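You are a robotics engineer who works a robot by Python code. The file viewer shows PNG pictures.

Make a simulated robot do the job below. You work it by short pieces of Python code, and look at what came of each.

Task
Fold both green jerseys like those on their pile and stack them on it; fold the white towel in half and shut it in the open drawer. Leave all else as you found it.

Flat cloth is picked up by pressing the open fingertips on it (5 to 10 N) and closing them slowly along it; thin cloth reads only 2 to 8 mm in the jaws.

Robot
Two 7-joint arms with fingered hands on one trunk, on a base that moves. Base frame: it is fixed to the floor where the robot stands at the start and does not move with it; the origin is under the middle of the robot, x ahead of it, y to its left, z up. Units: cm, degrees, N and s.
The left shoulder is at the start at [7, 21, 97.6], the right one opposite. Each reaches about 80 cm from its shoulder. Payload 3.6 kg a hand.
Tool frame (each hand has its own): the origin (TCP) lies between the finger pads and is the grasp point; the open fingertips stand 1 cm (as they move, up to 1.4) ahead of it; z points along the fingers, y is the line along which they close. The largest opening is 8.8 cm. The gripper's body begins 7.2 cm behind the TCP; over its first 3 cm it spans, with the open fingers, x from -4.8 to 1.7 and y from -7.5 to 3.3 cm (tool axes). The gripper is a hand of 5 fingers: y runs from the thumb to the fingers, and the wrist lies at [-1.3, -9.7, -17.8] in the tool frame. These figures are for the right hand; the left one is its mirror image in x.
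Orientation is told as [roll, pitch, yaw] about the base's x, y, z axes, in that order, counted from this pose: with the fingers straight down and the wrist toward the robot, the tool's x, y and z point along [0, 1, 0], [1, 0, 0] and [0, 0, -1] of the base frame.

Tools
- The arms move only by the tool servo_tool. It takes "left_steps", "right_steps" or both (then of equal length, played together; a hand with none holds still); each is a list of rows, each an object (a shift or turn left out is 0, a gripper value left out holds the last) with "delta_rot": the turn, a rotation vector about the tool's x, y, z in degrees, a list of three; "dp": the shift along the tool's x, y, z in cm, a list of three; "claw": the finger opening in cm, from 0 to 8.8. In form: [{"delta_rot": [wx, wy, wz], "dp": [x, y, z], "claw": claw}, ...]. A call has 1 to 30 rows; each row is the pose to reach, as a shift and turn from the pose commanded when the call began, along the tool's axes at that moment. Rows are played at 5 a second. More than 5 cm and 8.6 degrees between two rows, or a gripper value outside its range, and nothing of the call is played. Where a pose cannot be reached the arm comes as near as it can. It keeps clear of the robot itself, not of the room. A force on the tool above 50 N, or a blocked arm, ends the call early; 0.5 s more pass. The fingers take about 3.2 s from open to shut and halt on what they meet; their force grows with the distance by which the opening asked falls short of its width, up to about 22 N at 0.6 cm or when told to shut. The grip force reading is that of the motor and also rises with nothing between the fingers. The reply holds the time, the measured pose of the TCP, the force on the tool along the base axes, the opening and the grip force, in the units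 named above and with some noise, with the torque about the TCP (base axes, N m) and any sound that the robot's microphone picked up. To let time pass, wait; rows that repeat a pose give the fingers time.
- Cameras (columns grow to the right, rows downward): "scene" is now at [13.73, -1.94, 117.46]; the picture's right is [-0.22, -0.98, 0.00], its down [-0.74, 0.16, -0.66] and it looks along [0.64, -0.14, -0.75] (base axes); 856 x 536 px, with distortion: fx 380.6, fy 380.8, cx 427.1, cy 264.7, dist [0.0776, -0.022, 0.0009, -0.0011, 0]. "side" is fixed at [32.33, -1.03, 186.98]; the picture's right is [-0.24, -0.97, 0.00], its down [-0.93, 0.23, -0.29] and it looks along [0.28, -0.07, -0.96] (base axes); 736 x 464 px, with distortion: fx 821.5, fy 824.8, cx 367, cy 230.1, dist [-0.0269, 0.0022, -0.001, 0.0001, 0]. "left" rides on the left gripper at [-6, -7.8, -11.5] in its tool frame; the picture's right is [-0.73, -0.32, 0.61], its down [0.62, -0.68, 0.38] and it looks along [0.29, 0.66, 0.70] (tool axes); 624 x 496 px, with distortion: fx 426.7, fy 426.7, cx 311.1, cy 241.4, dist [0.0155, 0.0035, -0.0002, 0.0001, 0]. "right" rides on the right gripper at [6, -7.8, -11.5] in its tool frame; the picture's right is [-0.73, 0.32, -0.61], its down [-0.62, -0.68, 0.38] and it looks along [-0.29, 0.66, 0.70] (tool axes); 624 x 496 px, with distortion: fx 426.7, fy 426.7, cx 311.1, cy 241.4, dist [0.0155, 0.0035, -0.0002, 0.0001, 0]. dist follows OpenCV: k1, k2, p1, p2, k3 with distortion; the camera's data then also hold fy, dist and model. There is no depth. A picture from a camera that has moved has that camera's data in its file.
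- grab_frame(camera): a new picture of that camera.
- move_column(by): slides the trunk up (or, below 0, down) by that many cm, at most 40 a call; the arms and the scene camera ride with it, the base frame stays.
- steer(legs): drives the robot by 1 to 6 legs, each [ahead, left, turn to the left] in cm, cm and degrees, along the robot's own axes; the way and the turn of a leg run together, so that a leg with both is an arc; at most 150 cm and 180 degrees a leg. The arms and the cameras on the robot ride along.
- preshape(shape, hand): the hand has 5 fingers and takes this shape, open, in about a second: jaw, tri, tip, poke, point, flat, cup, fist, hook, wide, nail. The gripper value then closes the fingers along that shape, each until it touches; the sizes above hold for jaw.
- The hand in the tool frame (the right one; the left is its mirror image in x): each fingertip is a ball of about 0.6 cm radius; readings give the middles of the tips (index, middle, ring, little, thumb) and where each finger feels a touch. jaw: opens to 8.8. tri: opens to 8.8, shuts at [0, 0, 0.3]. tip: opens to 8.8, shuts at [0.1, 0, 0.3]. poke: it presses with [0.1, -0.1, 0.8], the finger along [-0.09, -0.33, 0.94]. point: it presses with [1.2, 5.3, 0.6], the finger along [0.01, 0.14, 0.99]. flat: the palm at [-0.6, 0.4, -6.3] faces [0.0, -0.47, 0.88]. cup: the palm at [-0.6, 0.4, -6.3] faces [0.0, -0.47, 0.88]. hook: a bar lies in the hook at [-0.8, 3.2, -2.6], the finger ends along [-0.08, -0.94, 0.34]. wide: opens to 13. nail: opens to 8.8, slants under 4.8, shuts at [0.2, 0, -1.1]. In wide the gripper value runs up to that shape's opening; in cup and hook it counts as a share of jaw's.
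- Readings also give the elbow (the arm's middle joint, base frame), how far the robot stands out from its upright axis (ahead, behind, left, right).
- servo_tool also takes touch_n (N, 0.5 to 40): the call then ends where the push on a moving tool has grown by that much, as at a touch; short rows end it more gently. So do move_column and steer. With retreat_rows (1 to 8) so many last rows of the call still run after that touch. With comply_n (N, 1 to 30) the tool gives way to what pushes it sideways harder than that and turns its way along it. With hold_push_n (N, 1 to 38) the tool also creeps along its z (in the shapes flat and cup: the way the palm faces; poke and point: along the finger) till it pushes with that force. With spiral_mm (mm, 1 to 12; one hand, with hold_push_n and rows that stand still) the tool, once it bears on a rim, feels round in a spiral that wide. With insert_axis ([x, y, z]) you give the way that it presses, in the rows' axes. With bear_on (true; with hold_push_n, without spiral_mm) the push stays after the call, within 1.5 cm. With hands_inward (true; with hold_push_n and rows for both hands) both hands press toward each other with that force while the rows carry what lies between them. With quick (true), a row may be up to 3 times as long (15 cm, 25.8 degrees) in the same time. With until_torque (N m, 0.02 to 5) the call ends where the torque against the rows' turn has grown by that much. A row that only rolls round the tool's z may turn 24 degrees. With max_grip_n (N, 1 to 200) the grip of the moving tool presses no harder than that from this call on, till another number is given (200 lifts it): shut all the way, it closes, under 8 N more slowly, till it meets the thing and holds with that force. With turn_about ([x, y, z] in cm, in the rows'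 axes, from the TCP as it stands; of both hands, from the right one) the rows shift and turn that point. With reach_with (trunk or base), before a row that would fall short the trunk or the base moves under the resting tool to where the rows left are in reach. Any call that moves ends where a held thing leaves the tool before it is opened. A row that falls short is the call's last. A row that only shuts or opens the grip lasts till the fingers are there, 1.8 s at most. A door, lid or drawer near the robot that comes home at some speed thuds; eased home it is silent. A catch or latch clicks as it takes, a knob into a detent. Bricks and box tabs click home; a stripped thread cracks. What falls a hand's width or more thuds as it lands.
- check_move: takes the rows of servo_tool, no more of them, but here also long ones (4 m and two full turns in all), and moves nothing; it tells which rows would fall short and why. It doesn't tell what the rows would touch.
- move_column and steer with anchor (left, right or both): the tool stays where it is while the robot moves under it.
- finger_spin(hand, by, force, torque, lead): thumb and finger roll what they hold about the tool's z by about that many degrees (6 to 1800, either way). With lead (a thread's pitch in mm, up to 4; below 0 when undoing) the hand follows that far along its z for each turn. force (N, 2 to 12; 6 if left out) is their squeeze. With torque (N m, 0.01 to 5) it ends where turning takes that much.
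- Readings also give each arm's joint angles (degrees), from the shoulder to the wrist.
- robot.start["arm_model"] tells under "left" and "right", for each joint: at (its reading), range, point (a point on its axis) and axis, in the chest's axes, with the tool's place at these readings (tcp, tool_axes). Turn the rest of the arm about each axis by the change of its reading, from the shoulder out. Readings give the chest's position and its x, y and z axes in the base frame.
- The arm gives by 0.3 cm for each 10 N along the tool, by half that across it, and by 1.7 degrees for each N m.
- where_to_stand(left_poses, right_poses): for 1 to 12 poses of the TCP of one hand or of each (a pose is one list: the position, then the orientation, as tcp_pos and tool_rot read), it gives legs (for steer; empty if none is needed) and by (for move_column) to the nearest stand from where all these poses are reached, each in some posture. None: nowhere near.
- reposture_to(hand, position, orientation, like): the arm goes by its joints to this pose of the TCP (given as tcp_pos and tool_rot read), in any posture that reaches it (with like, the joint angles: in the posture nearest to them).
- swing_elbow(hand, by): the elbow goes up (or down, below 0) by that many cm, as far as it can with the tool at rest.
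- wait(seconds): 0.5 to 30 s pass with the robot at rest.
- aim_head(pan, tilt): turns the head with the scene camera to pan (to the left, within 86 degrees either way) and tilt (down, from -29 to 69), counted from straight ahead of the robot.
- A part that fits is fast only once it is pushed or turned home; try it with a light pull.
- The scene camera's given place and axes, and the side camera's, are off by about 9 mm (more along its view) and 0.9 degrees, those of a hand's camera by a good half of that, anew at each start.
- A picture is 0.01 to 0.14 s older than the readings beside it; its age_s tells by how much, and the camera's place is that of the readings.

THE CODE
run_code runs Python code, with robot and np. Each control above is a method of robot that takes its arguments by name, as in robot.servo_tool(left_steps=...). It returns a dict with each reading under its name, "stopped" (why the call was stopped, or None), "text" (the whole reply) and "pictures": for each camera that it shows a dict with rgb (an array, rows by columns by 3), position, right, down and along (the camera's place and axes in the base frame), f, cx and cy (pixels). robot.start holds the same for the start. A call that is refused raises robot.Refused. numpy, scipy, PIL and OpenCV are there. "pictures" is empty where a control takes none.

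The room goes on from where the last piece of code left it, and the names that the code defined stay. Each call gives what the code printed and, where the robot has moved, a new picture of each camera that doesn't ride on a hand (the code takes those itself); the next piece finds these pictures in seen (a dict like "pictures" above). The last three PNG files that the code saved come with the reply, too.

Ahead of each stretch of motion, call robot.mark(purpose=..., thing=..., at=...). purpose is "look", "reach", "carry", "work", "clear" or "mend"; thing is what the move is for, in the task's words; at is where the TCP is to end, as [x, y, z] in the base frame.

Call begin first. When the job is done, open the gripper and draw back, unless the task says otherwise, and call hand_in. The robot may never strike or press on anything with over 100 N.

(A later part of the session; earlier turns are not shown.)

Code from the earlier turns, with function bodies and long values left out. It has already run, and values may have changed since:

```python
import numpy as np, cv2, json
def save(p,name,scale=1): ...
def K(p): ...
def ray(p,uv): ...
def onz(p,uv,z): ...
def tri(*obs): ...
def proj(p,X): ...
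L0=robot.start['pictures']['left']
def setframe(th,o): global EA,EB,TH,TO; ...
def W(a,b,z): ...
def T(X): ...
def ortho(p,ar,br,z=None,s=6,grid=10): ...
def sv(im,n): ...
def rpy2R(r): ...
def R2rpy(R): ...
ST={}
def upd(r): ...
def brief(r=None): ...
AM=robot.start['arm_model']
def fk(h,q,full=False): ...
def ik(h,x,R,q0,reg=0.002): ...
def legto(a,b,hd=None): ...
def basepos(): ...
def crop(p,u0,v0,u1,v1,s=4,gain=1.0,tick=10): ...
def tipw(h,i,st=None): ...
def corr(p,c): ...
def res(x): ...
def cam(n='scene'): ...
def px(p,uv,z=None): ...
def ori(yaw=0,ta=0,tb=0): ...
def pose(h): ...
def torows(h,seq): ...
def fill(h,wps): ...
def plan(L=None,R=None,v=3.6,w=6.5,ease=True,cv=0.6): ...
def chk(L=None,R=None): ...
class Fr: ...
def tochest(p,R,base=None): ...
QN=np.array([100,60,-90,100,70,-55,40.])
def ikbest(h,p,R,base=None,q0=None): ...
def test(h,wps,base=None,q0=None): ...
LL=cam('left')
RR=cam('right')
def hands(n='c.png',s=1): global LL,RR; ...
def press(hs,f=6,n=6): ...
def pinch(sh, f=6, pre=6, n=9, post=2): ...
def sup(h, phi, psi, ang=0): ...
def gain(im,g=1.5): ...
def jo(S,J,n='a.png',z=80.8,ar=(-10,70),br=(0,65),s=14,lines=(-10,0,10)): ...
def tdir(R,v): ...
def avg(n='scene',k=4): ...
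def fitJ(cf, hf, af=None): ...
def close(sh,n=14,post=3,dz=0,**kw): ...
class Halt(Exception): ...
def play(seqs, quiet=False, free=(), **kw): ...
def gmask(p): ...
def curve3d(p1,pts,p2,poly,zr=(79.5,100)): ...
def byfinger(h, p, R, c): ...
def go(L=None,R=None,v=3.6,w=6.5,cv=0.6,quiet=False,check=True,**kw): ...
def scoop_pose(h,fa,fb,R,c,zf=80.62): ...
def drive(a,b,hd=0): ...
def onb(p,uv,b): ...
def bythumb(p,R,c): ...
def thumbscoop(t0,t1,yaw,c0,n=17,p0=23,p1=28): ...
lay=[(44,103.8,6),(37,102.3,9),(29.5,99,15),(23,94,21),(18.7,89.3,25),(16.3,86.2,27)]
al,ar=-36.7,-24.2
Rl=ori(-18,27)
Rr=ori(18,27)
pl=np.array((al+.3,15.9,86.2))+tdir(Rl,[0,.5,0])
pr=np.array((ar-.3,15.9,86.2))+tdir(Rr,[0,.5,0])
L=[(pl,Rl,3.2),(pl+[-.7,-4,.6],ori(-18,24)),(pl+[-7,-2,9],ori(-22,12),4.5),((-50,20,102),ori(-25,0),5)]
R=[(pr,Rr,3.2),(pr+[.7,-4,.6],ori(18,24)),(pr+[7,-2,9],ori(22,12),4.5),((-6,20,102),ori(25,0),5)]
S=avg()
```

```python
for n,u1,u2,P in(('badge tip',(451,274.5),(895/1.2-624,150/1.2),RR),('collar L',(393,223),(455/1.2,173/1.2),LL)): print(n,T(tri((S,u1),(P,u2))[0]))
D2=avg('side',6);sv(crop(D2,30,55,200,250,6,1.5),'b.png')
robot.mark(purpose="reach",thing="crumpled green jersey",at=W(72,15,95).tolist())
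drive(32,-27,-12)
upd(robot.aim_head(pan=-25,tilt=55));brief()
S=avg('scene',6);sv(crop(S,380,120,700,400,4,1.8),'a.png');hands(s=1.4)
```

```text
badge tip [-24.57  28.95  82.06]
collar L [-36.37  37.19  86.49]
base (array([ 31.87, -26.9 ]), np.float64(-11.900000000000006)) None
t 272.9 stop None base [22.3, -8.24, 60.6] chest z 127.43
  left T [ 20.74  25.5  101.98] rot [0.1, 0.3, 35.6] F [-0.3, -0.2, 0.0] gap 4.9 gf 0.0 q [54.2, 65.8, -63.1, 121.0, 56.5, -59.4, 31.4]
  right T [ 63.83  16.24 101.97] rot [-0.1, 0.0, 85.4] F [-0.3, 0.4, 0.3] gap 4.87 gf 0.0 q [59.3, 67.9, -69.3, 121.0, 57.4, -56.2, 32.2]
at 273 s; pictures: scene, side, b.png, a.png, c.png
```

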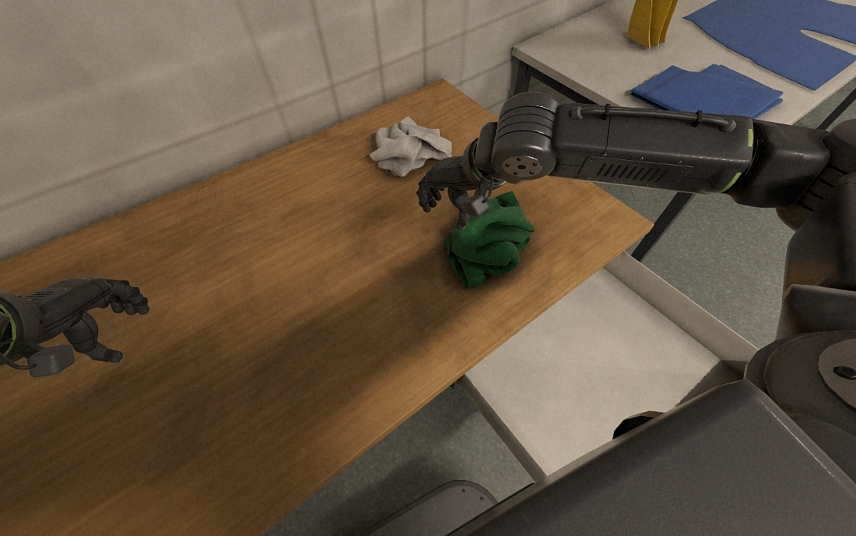

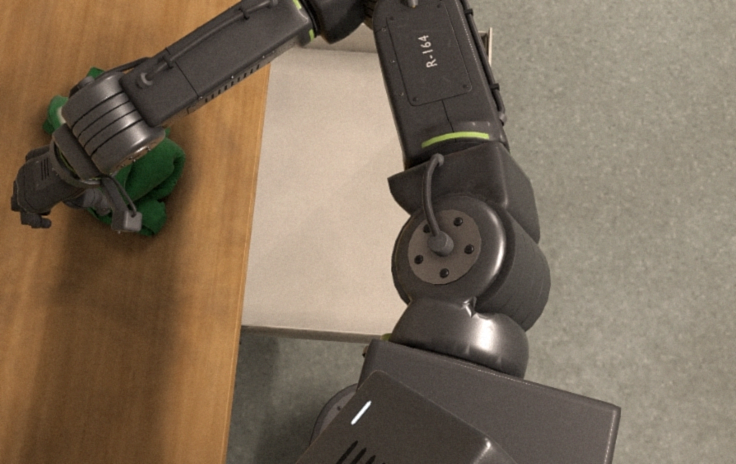

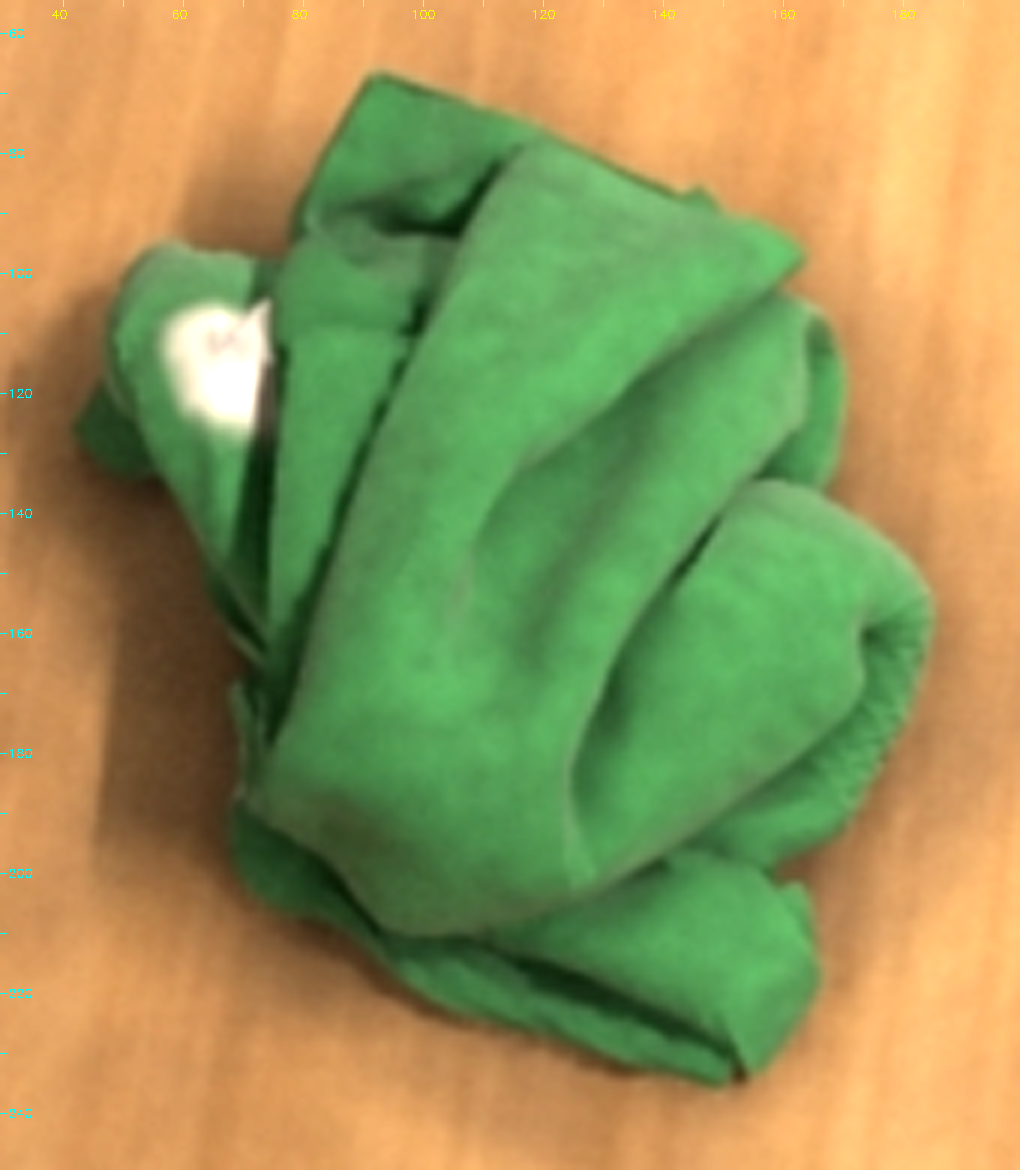

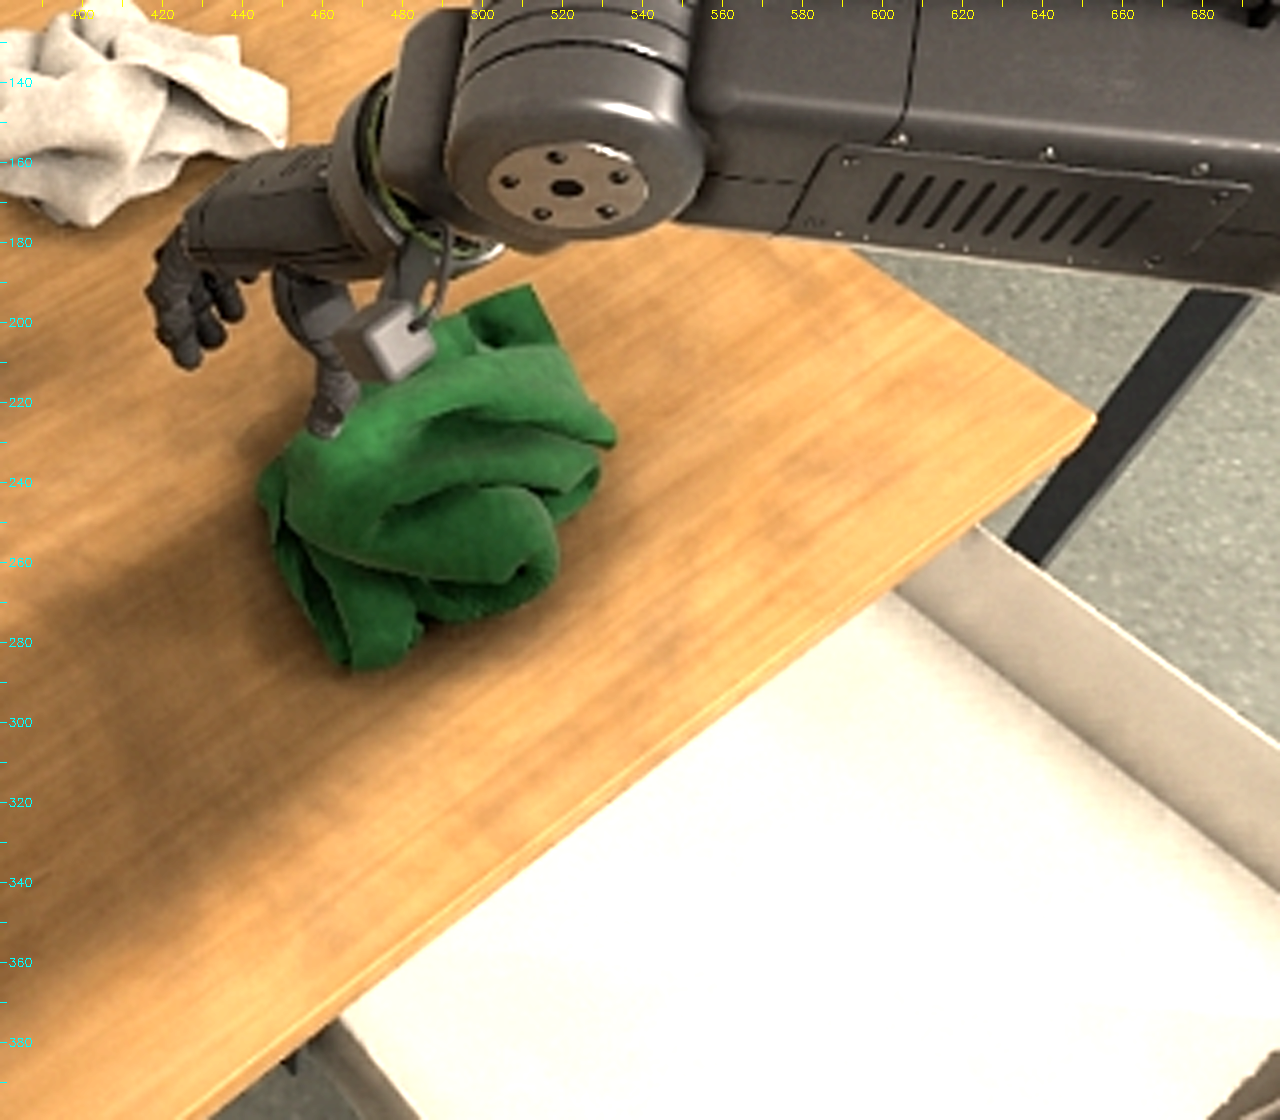

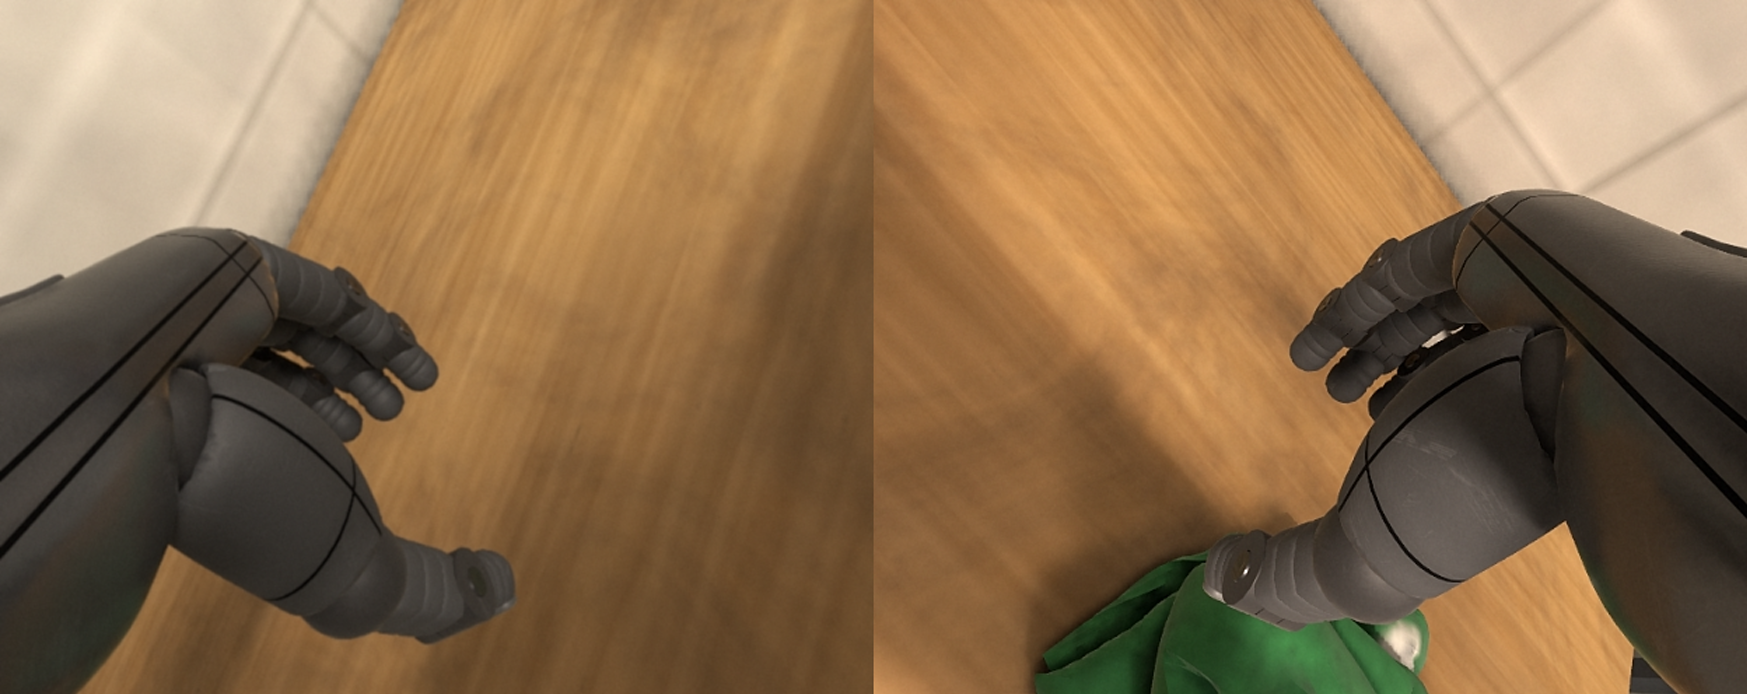

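```python
S6=S
robot.mark(purpose="look",thing="the rest of the room",at=ST['right_tcp_pos'])
upd(robot.aim_head(pan=-75,tilt=18))
S7=avg('scene',3);save(S7,'a.png',2)
sv(gain(cv2.resize(L0['rgb'][10:230,140:350],None,fx=4,fy=4,interpolation=cv2.INTER_CUBIC),1.2),'b.png')
```

```text
at 274 s; pictures: scene, side, a.png, b.png
```

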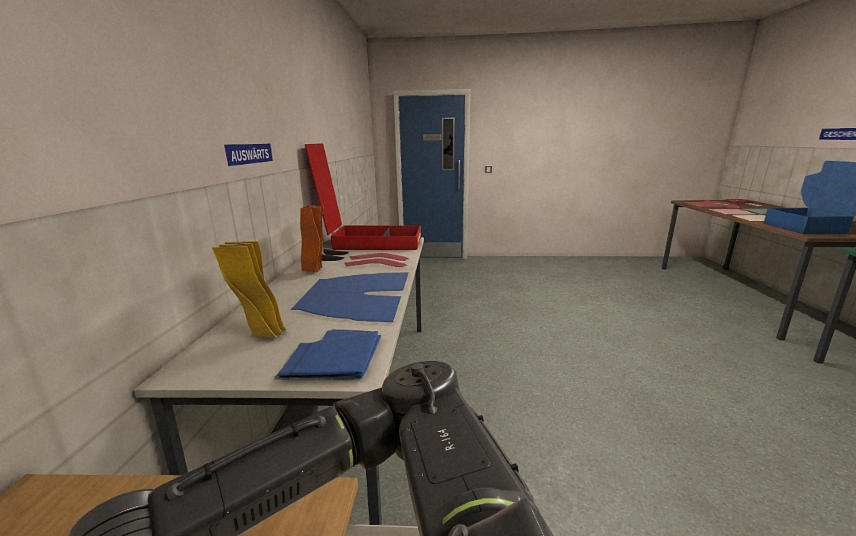

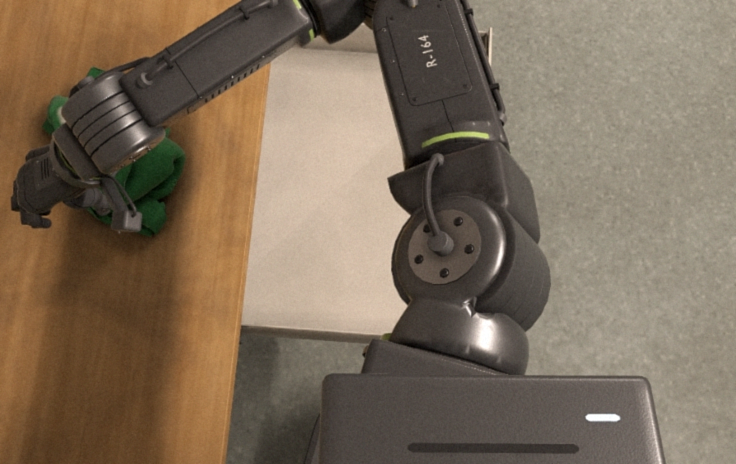

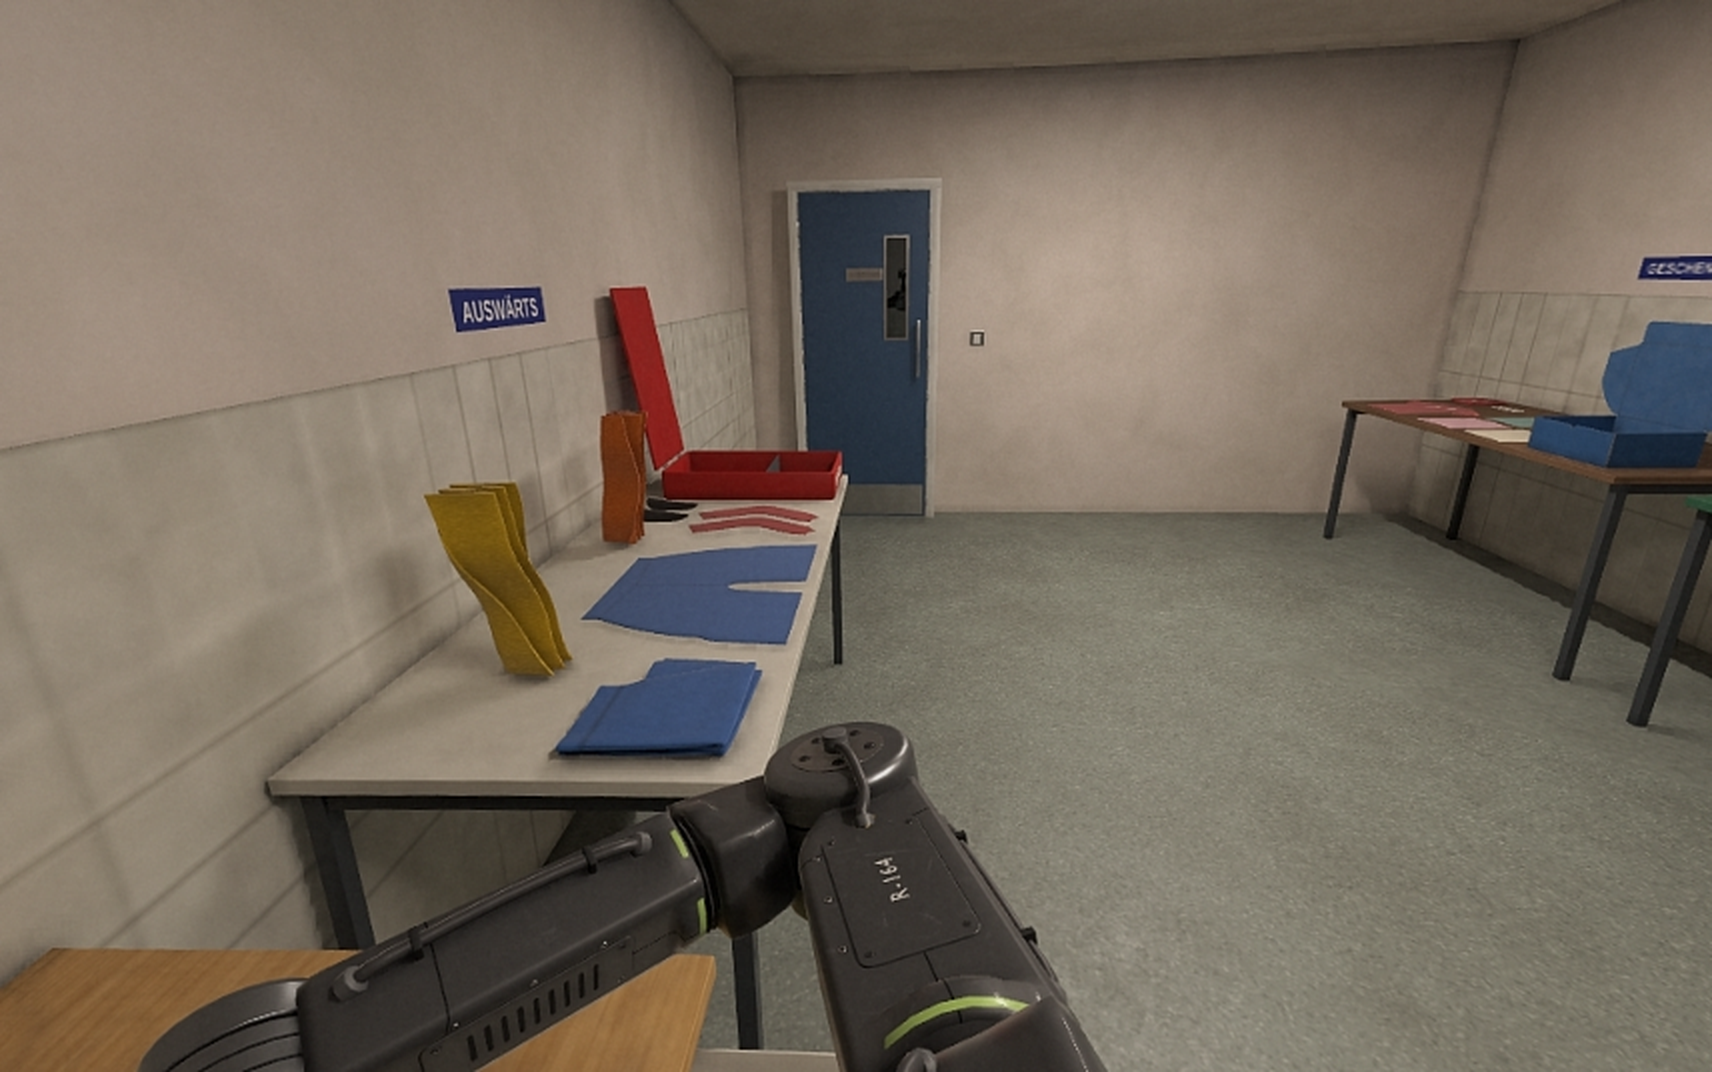

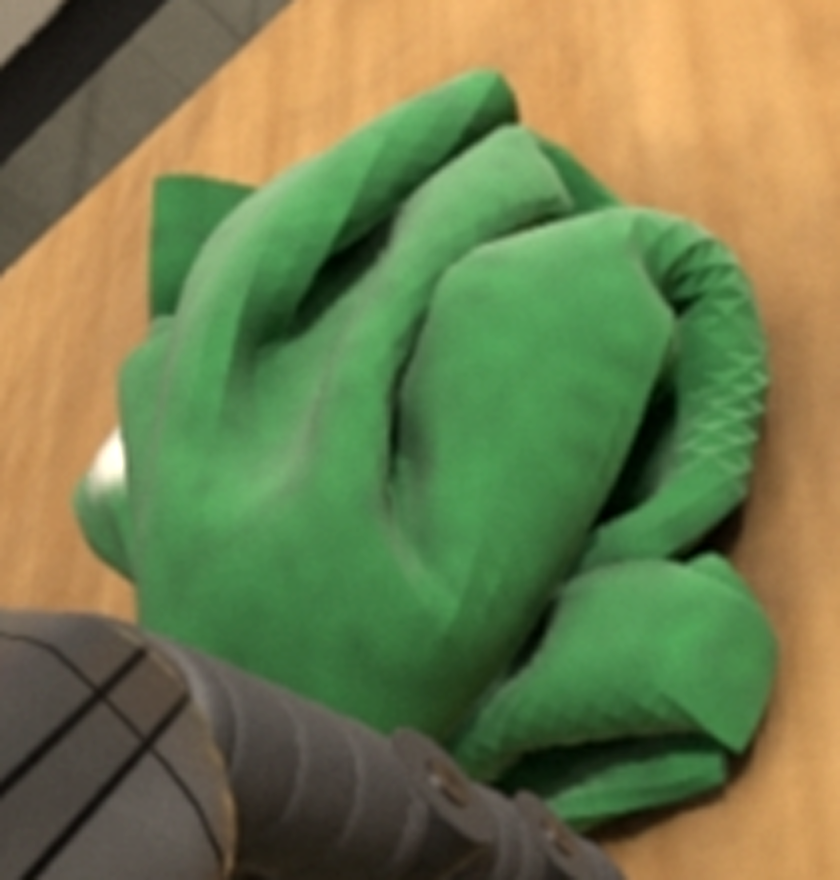

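```python
robot.mark(purpose="look",thing="second green jersey",at=W(63.8,16.2,102).tolist())
r=robot.aim_head(pan=-30,tilt=50); upd(r); brief()
S=avg('scene',4); D=avg('side',4)
```

```text
t 276.0 stop None base [22.3, -8.24, 60.6] chest z 127.43
  left T [ 20.76  25.49 101.99] rot [0.1, 0.3, 35.6] F [-0.5, -0.2, -0.2] gap 4.9 gf 0.2 q [54.2, 65.8, -63.1, 121.0, 56.5, -59.4, 31.4]
  right T [ 63.84  16.23 101.97] rot [-0.1, 0.0, 85.4] F [-0.4, 0.5, -0.1] gap 4.87 gf 0.0 q [59.3, 67.9, -69.3, 121.0, 57.4, -56.2, 32.2]
at 276 s; pictures: scene, side
```

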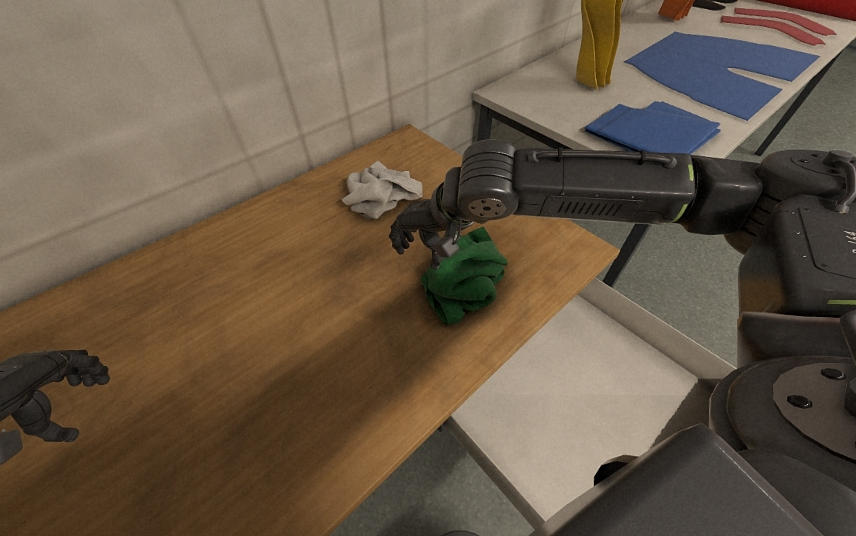

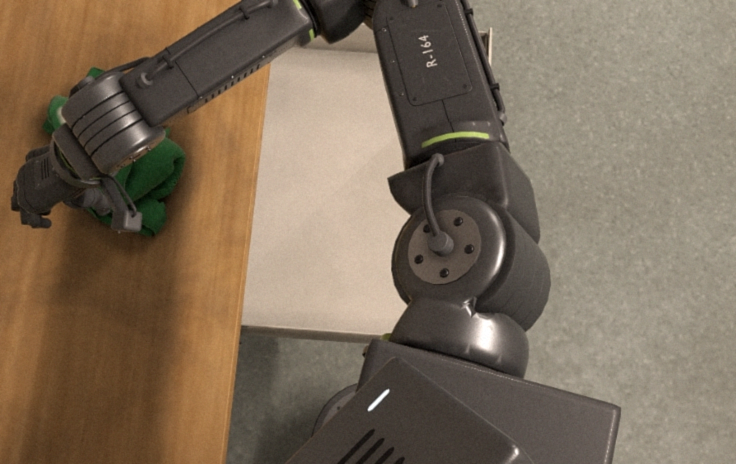

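```python
hands('c.png',1.4)
sv(crop(S,400,205,530,335,7,1.6),'a.png')
sv(crop(D2,20,40,220,260,4,1.6),'b.png')
```

```text
at 276 s; pictures: c.png, a.png, b.png
```

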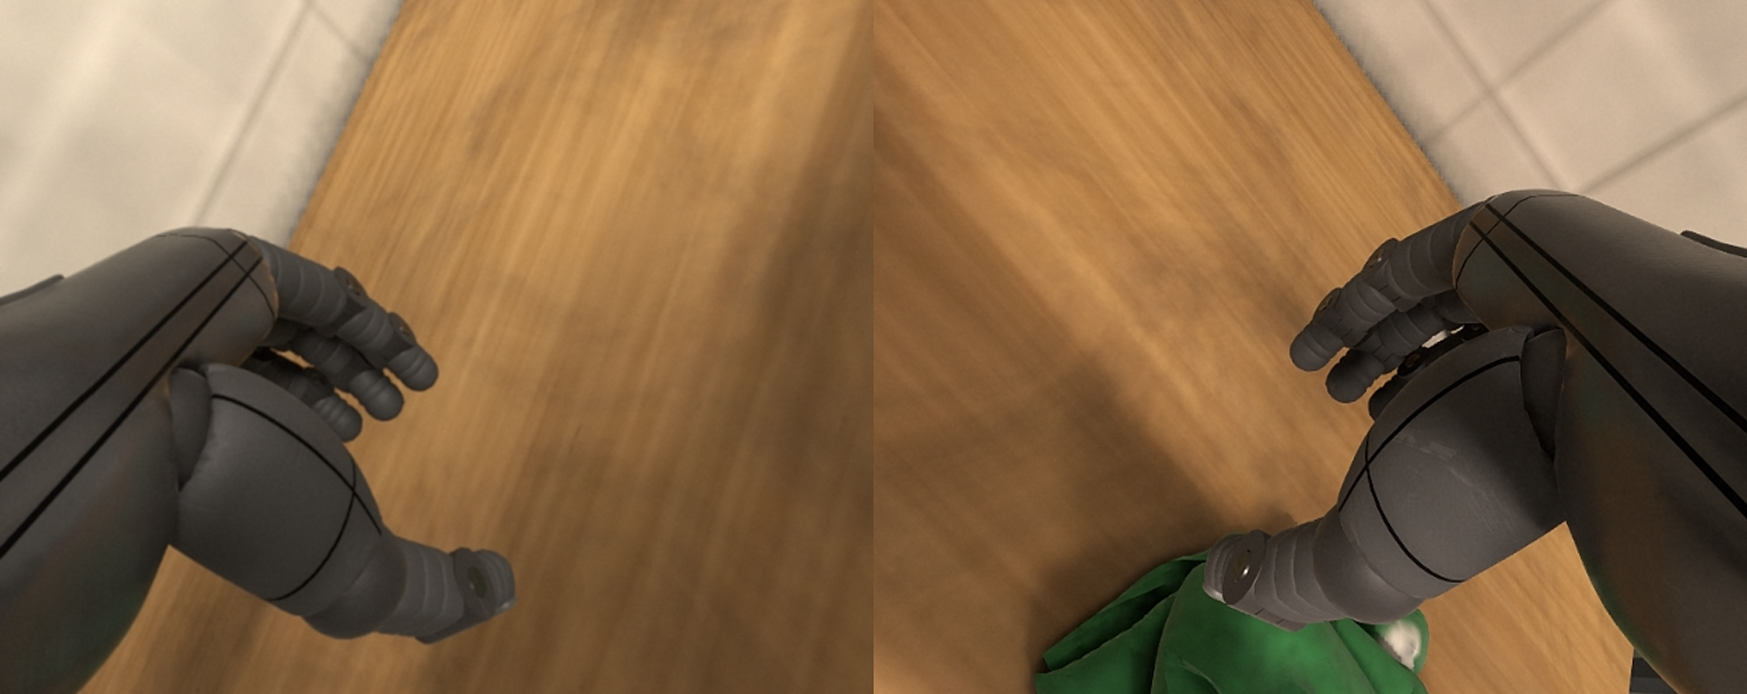

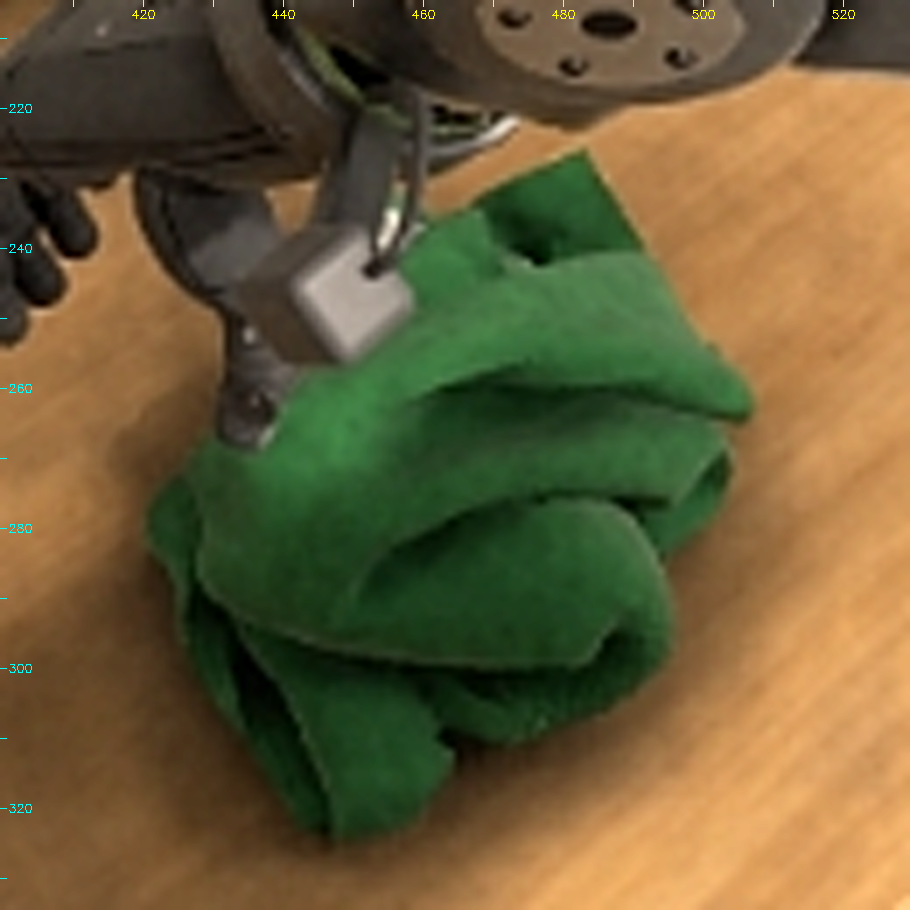

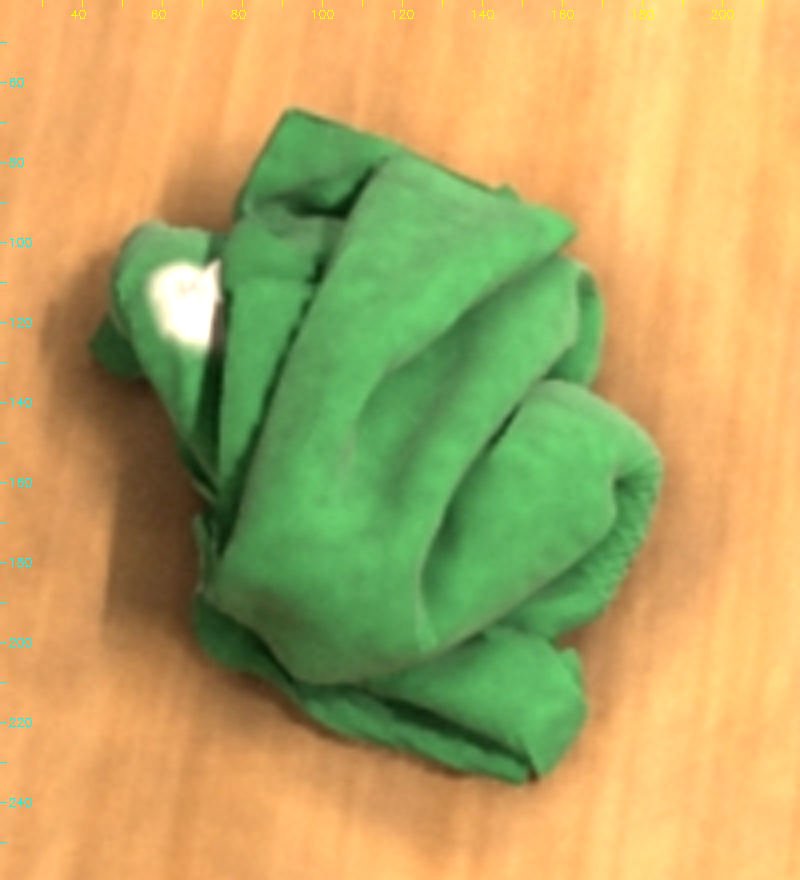

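```python
uv=proj(S6,W(82,21,85))[0];print(uv)
sv(crop(S6,int(uv[0])-65,int(uv[1])-60,int(uv[0])+65,int(uv[1])+60,7,1.7),'a.png')
sv(crop(RR,80,360,440,496,4,1.7),'b.png')
print(ST['text'])
```

```text
[494.94 216.12]
t: 276.0
left_tcp_pos: [27.46, 45.07, 101.99]
left_tool_rot: [0.1, 0.3, 35.6]
left_wrist_force: [-0.5, -0.2, -0.2]
left_torque: [0.03, -0.06, 0.0]
left_finger_gap: 4.9
left_gripper_force: 0.2
left_shape: jaw
left_fingertips: [[-0.51, 3.03, 0.28], [0.89, 3.02, 0.29], [2.27, 3.07, 0.0], [3.62, 3.25, -1.05], [0.06, -3.03, 0.34]]
left_joint angles: [54.2, 65.8, -63.1, 121.0, 56.5, -59.4, 31.4]
left_elbow: [-9.5, 32.9, 119.8]
right_tcp_pos: [65.77, 23.28, 101.97]
right_tool_rot: [-0.1, 0.0, 85.4]
right_wrist_force: [-0.4, 0.5, -0.1]
right_torque: [-0.06, -0.04, -0.01]
right_finger_gap: 4.87
right_gripper_force: 0.0
right_shape: jaw
right_fingertips: [[0.48, 3.04, 0.27], [-0.94, 3.11, 0.3], [-2.27, 3.12, 0.02], [-3.59, 3.22, -1.02], [0.03, -3.13, 0.35]]
right_joint angles: [59.3, 67.9, -69.3, 121.0, 57.4, -56.2, 32.2]
right_elbow: [74.2, -14.8, 121.1]
trunk travel left (down, up): [-81.0, 13.0]
robot x, y, heading: [22.3, -8.24, 60.6]
stands out: [55.0, 27.0, 55.0, 56.0]
chest position: [22.53, -7.75, 127.43]
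chest axes: [[0.4928, 0.8701, -0.0023], [-0.8701, 0.4928, 0.0001], [0.0012, 0.002, 1.0]]
head pan, tilt: [-29.9, 49.9]
at 276 s; pictures: a.png, b.png
```

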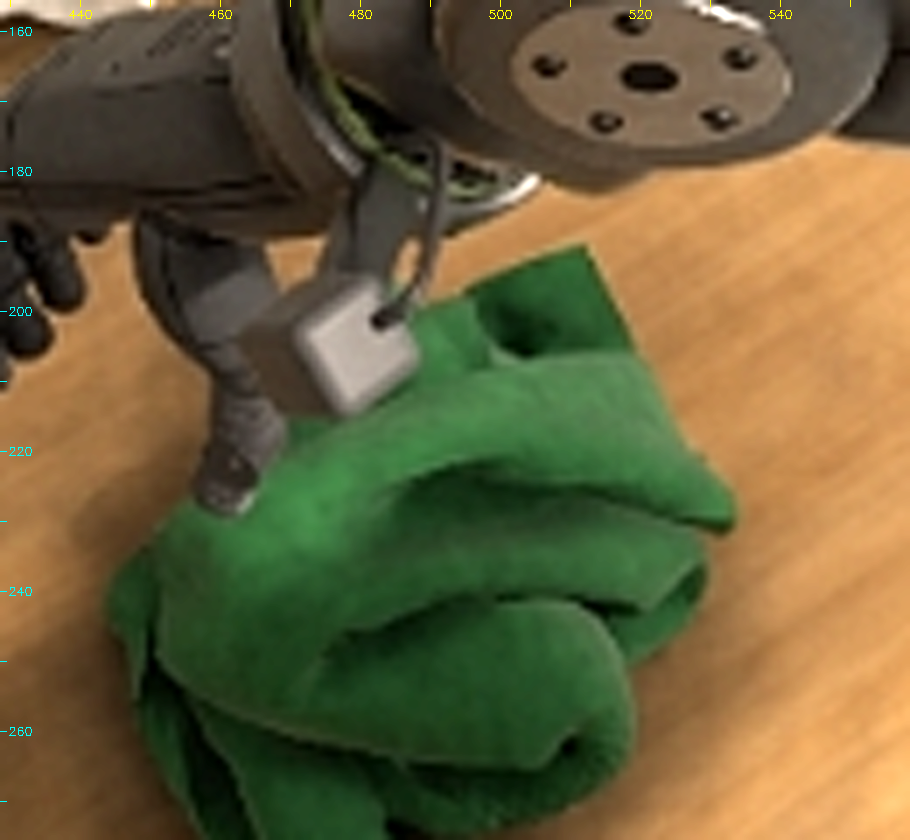

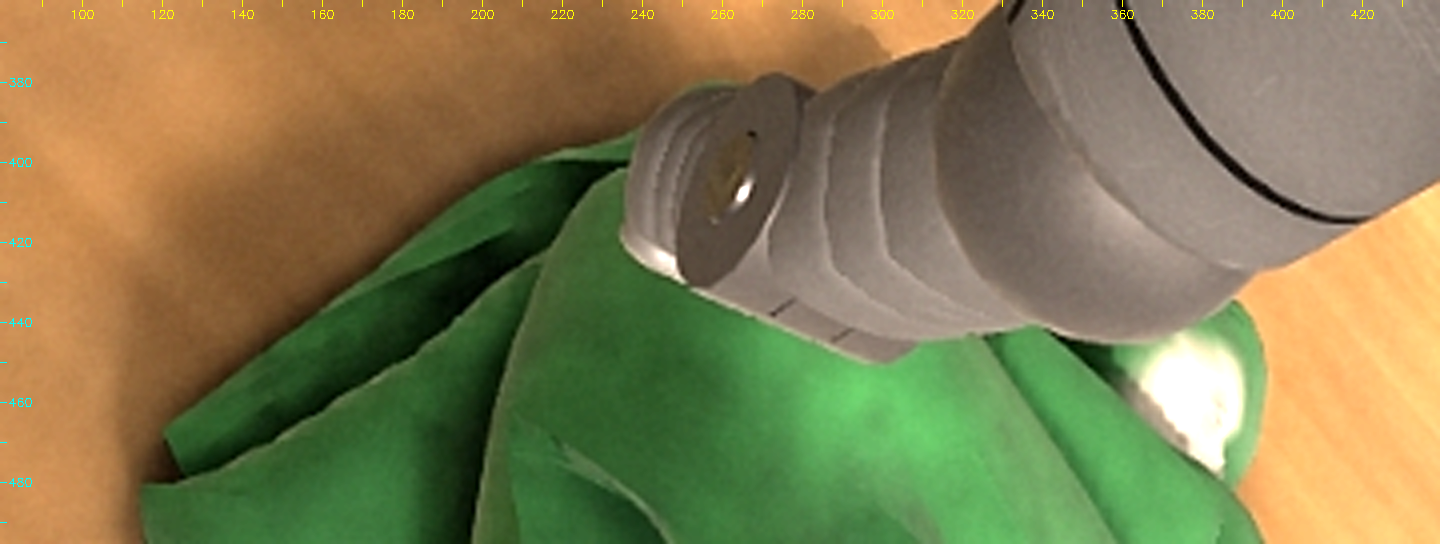

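```python
for n,a,b in [('corner',(483.3,226),(92.5,66.5)),('left end',(467.5,233),(80,93)),('right end',(501,253),(146,86)),('dimple',(476,241),(102,93)),('topfold tip',(506.8,263),(163.5,98)),('topfold far',(488,241),(119,78)),('near corner',(447,324.5),(151,235.5)),('near2',(464,313),(163,202)),('roll',(487,293),(173,159))]:
    x,e=tri((S,a),(D2,b));print(n,T(x),e)
x,e=tri((S,(447,324.5)),(D2,(151,235.5)),(RR,(115,480)));print(T(x),e)
x,e=tri((S,(447,324.5)),(D2,(151,235.5)),(RR,(120,468)));print(T(x),e)
for yaw,ta,tb in [(-40,0,0),(-40,15,-15),(-20,15,-10),(-60,10,-20)]:
  for z in (127.4,118):
    print(yaw,ta,tb,z,end=' ');test('right',[((88.5,23,86),ori(yaw,ta,tb))],base=(31.9,-26.9,-12,z),q0=ST['right_joint angles'])
print(QN, np.array(AM['right']['range']))
```

```text
corner [88.75 22.92 86.95] [0.13, 0.13]
left end [85.04 24.21 86.36] [0.13, 0.13]
right end [87.65 16.25 84.12] [0.19, 0.19]
dimple [85.78 21.93 84.94] [0.3, 0.3]
topfold tip [85.7  13.26 84.93] [0.08, 0.08]
topfold far [88.46 20.4  84.11] [0.48, 0.48]
near corner [67.92 13.51 79.82] [0.25, 0.25]
near2 [72.52 12.73 79.99] [0.07, 0.07]
roll [77.21 11.07 84.29] [0.15, 0.15]
[67.44 12.88 81.34] [0.19, 0.4, 0.24]
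[67.7  13.43 80.18] [0.34, 0.19, 0.19]
-40 0 0 127.4 right [88.5 23.  86. ] [ 51.  50. -69.  61.  42. -43.  55.] err 0.0 0.0 margin 38
-40 0 0 118 right [88.5 23.  86. ] [ 65.  59. -78.  74.  49. -52.  57.] err 0.0 0.0 margin 29
-40 15 -15 127.4 right [88.5 23.  86. ] [ 35.  50. -56.  72.  -3. -44.  86.] err 0.0 0.0 margin 37
-40 15 -15 118 right [88.5 23.  86. ] [ 46.  61. -64.  87.  10. -53.  82.] err 0.0 0.0 margin 28
-20 15 -10 127.4 right [88.5 23.  86. ] [ 32.  53. -51.  69.  17. -24.  52.] err 0.0 0.0 margin 57
-20 15 -10 118 right [88.5 23.  86. ] [ 44.  65. -61.  84.  28. -33.  53.] err 0.0 0.0 margin 48
-60 10 -20 127.4 right [88.5 23.  86. ] [ 39.  42. -57.  67.  -5. -63.  95.] err 0.0 0.0 margin 18
-60 10 -20 118 right [88.5 23.  86. ] [ 62.  55. -84.  83.  13. -72. 101.] err 0.0 0.0 margin 9
[100.  60. -90. 100.  70. -55.  40.] [[ -66.  170.]
 [ -23.  147.]
 [-147.  147.]
 [   2.  144.]
 [-164.  164.]
 [ -81.   81.]
 [-172.  172.]]
at 276 s; pictures: none, as the robot has not moved
```

```python
Rg=ori(-55,0,0); c0=7.0
pg=bythumb((85.6,21.7,85.0),Rg,c0);print(pg)
test('right',[(pg+[0,0,9],Rg),(pg,Rg),(bythumb((85.6,21.7,85.0),Rg,0),Rg)],q0=ST['right_joint angles'])
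robot.mark(purpose="reach",thing="second green jersey",at=W(*pg).tolist())
go(R=[(pg+[-1,-.5,9.5],Rg,c0)])
RR=avg('right',3);sv(gain(RR['rgb'],1.5) if False else crop(RR,0,0,624,496,2,1.5,20),'a.png')
```

```text
[88.96 24.05 85.3 ]
right [88.96 24.05 94.3 ] [ 70.  55. -88.  70.  47. -58.  75.] err 0.0 0.0 margin 23
right [88.96 24.05 85.3 ] [ 59.  46. -84.  55.  41. -48.  76.] err 0.0 0.0 margin 33
right [86.09 22.04 85.3 ] [ 58.  51. -86.  68.  37. -53.  85.] err 0.0 0.0 margin 28
t 279.2 stop None base [22.3, -8.24, 60.6] chest z 127.48
  left T [ 20.76  25.47 102.  ] rot [0.1, 0.3, 35.6] F [-0.5, -0.1, -0.3] gap 4.9 gf 0.1 q [54.2, 65.9, -63.1, 121.1, 56.4, -59.3, 31.5]
  right T [87.91 23.53 94.81] rot [0.1, -0.1, 17.6] F [-0.2, 0.0, -0.3] gap 6.94 gf 0.1 q [57.0, 54.9, -65.9, 75.1, 38.1, -65.7, 70.7]
  rows 13 err {'right': 0.05}
at 279 s; pictures: scene, side, a.png
```

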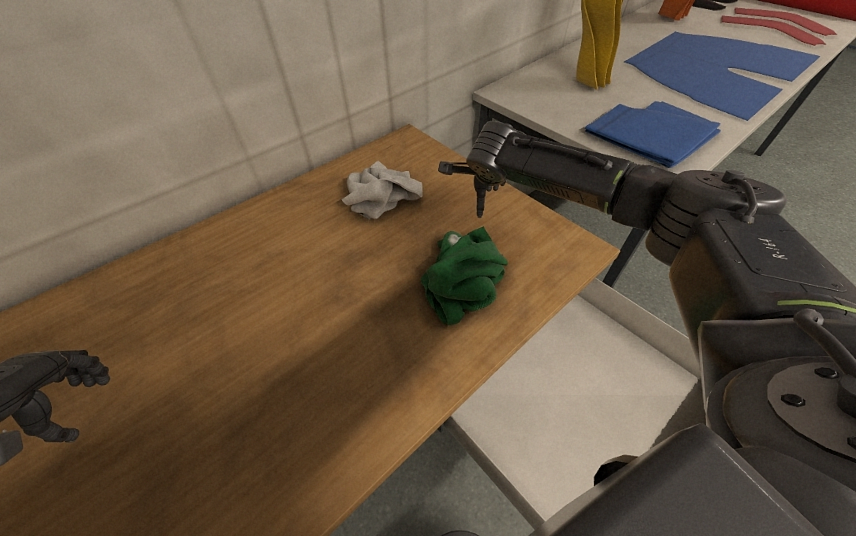

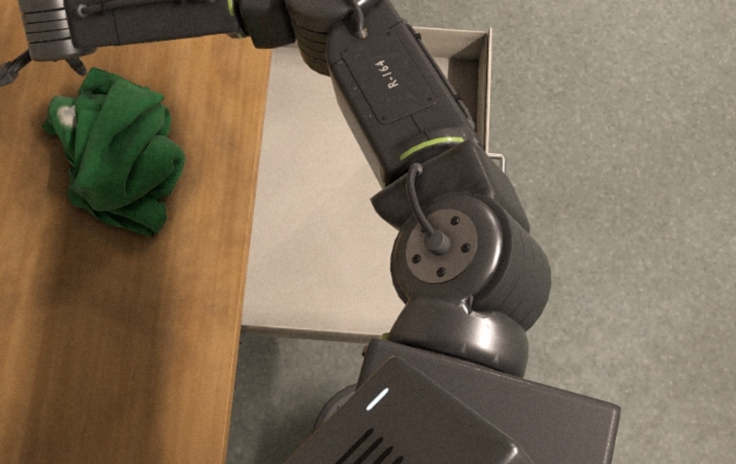

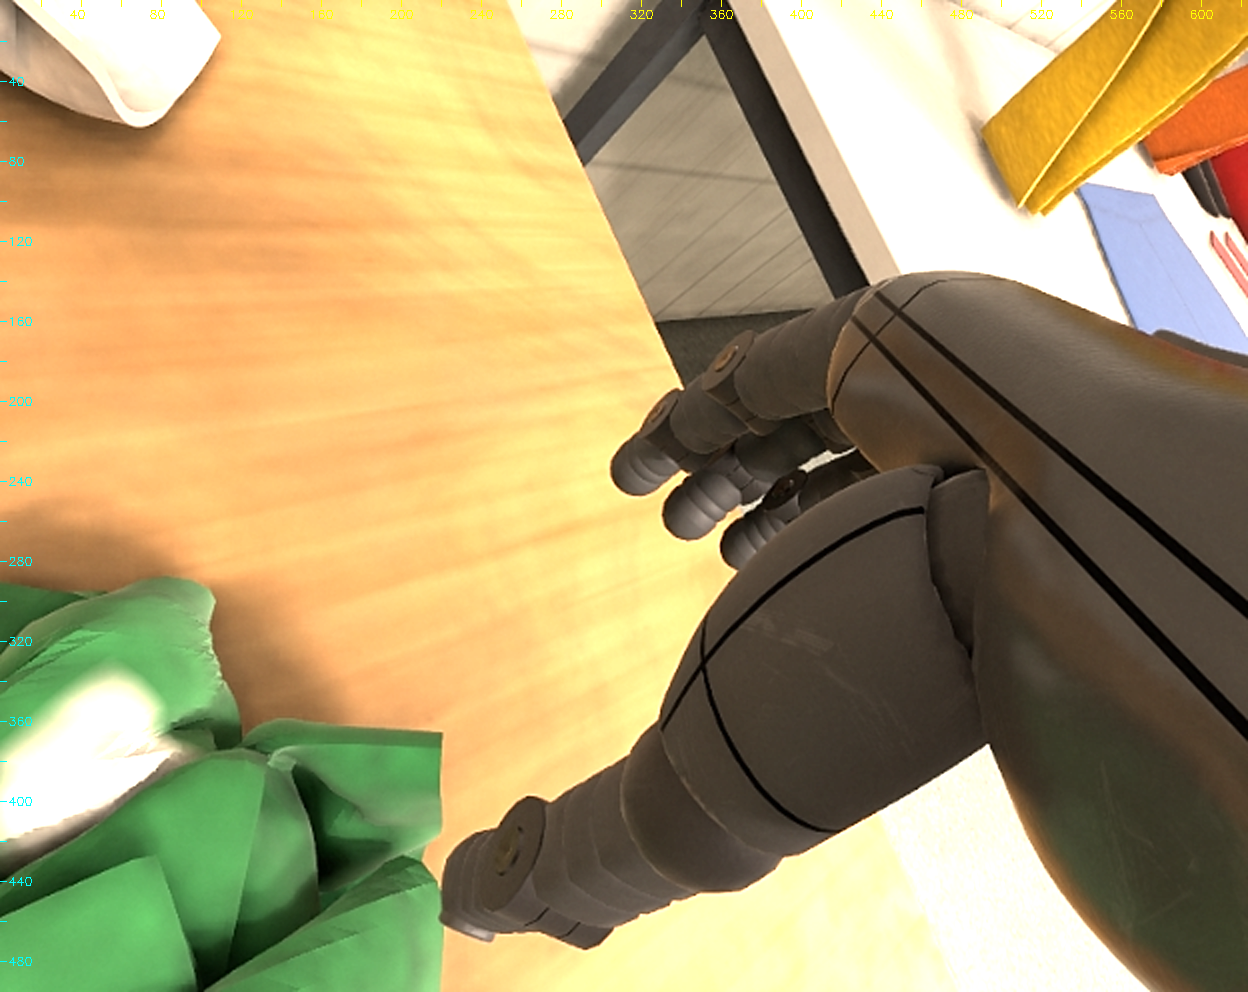

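```python
S=avg('scene',4);D=avg('side',4)
x,e=tri((S,(483.3,226)),(D2,(92.5,66.5)),(RR,(221,365.5)));print(T(x),e)
x,e=tri((S,(467.5,233)),(D2,(80,93)),(RR,(138,359)));print(T(x),e)
x,e=tri((S,(476,241)),(D2,(102,93)),(RR,(160,400)));print(T(x),e)
sv(crop(RR,0,270,260,496,4,1.1,10),'a.png')
sv(crop(S,400,205,530,335,7,1.6),'b.png')
```

```text
[88.7  22.9  87.02] [0.14, 0.14, 0.01]
[85.67 24.75 85.4 ] [0.17, 0.25, 0.1]
[86.52 22.52 83.8 ] [0.33, 0.38, 0.11]
at 279 s; pictures: a.png, b.png
```

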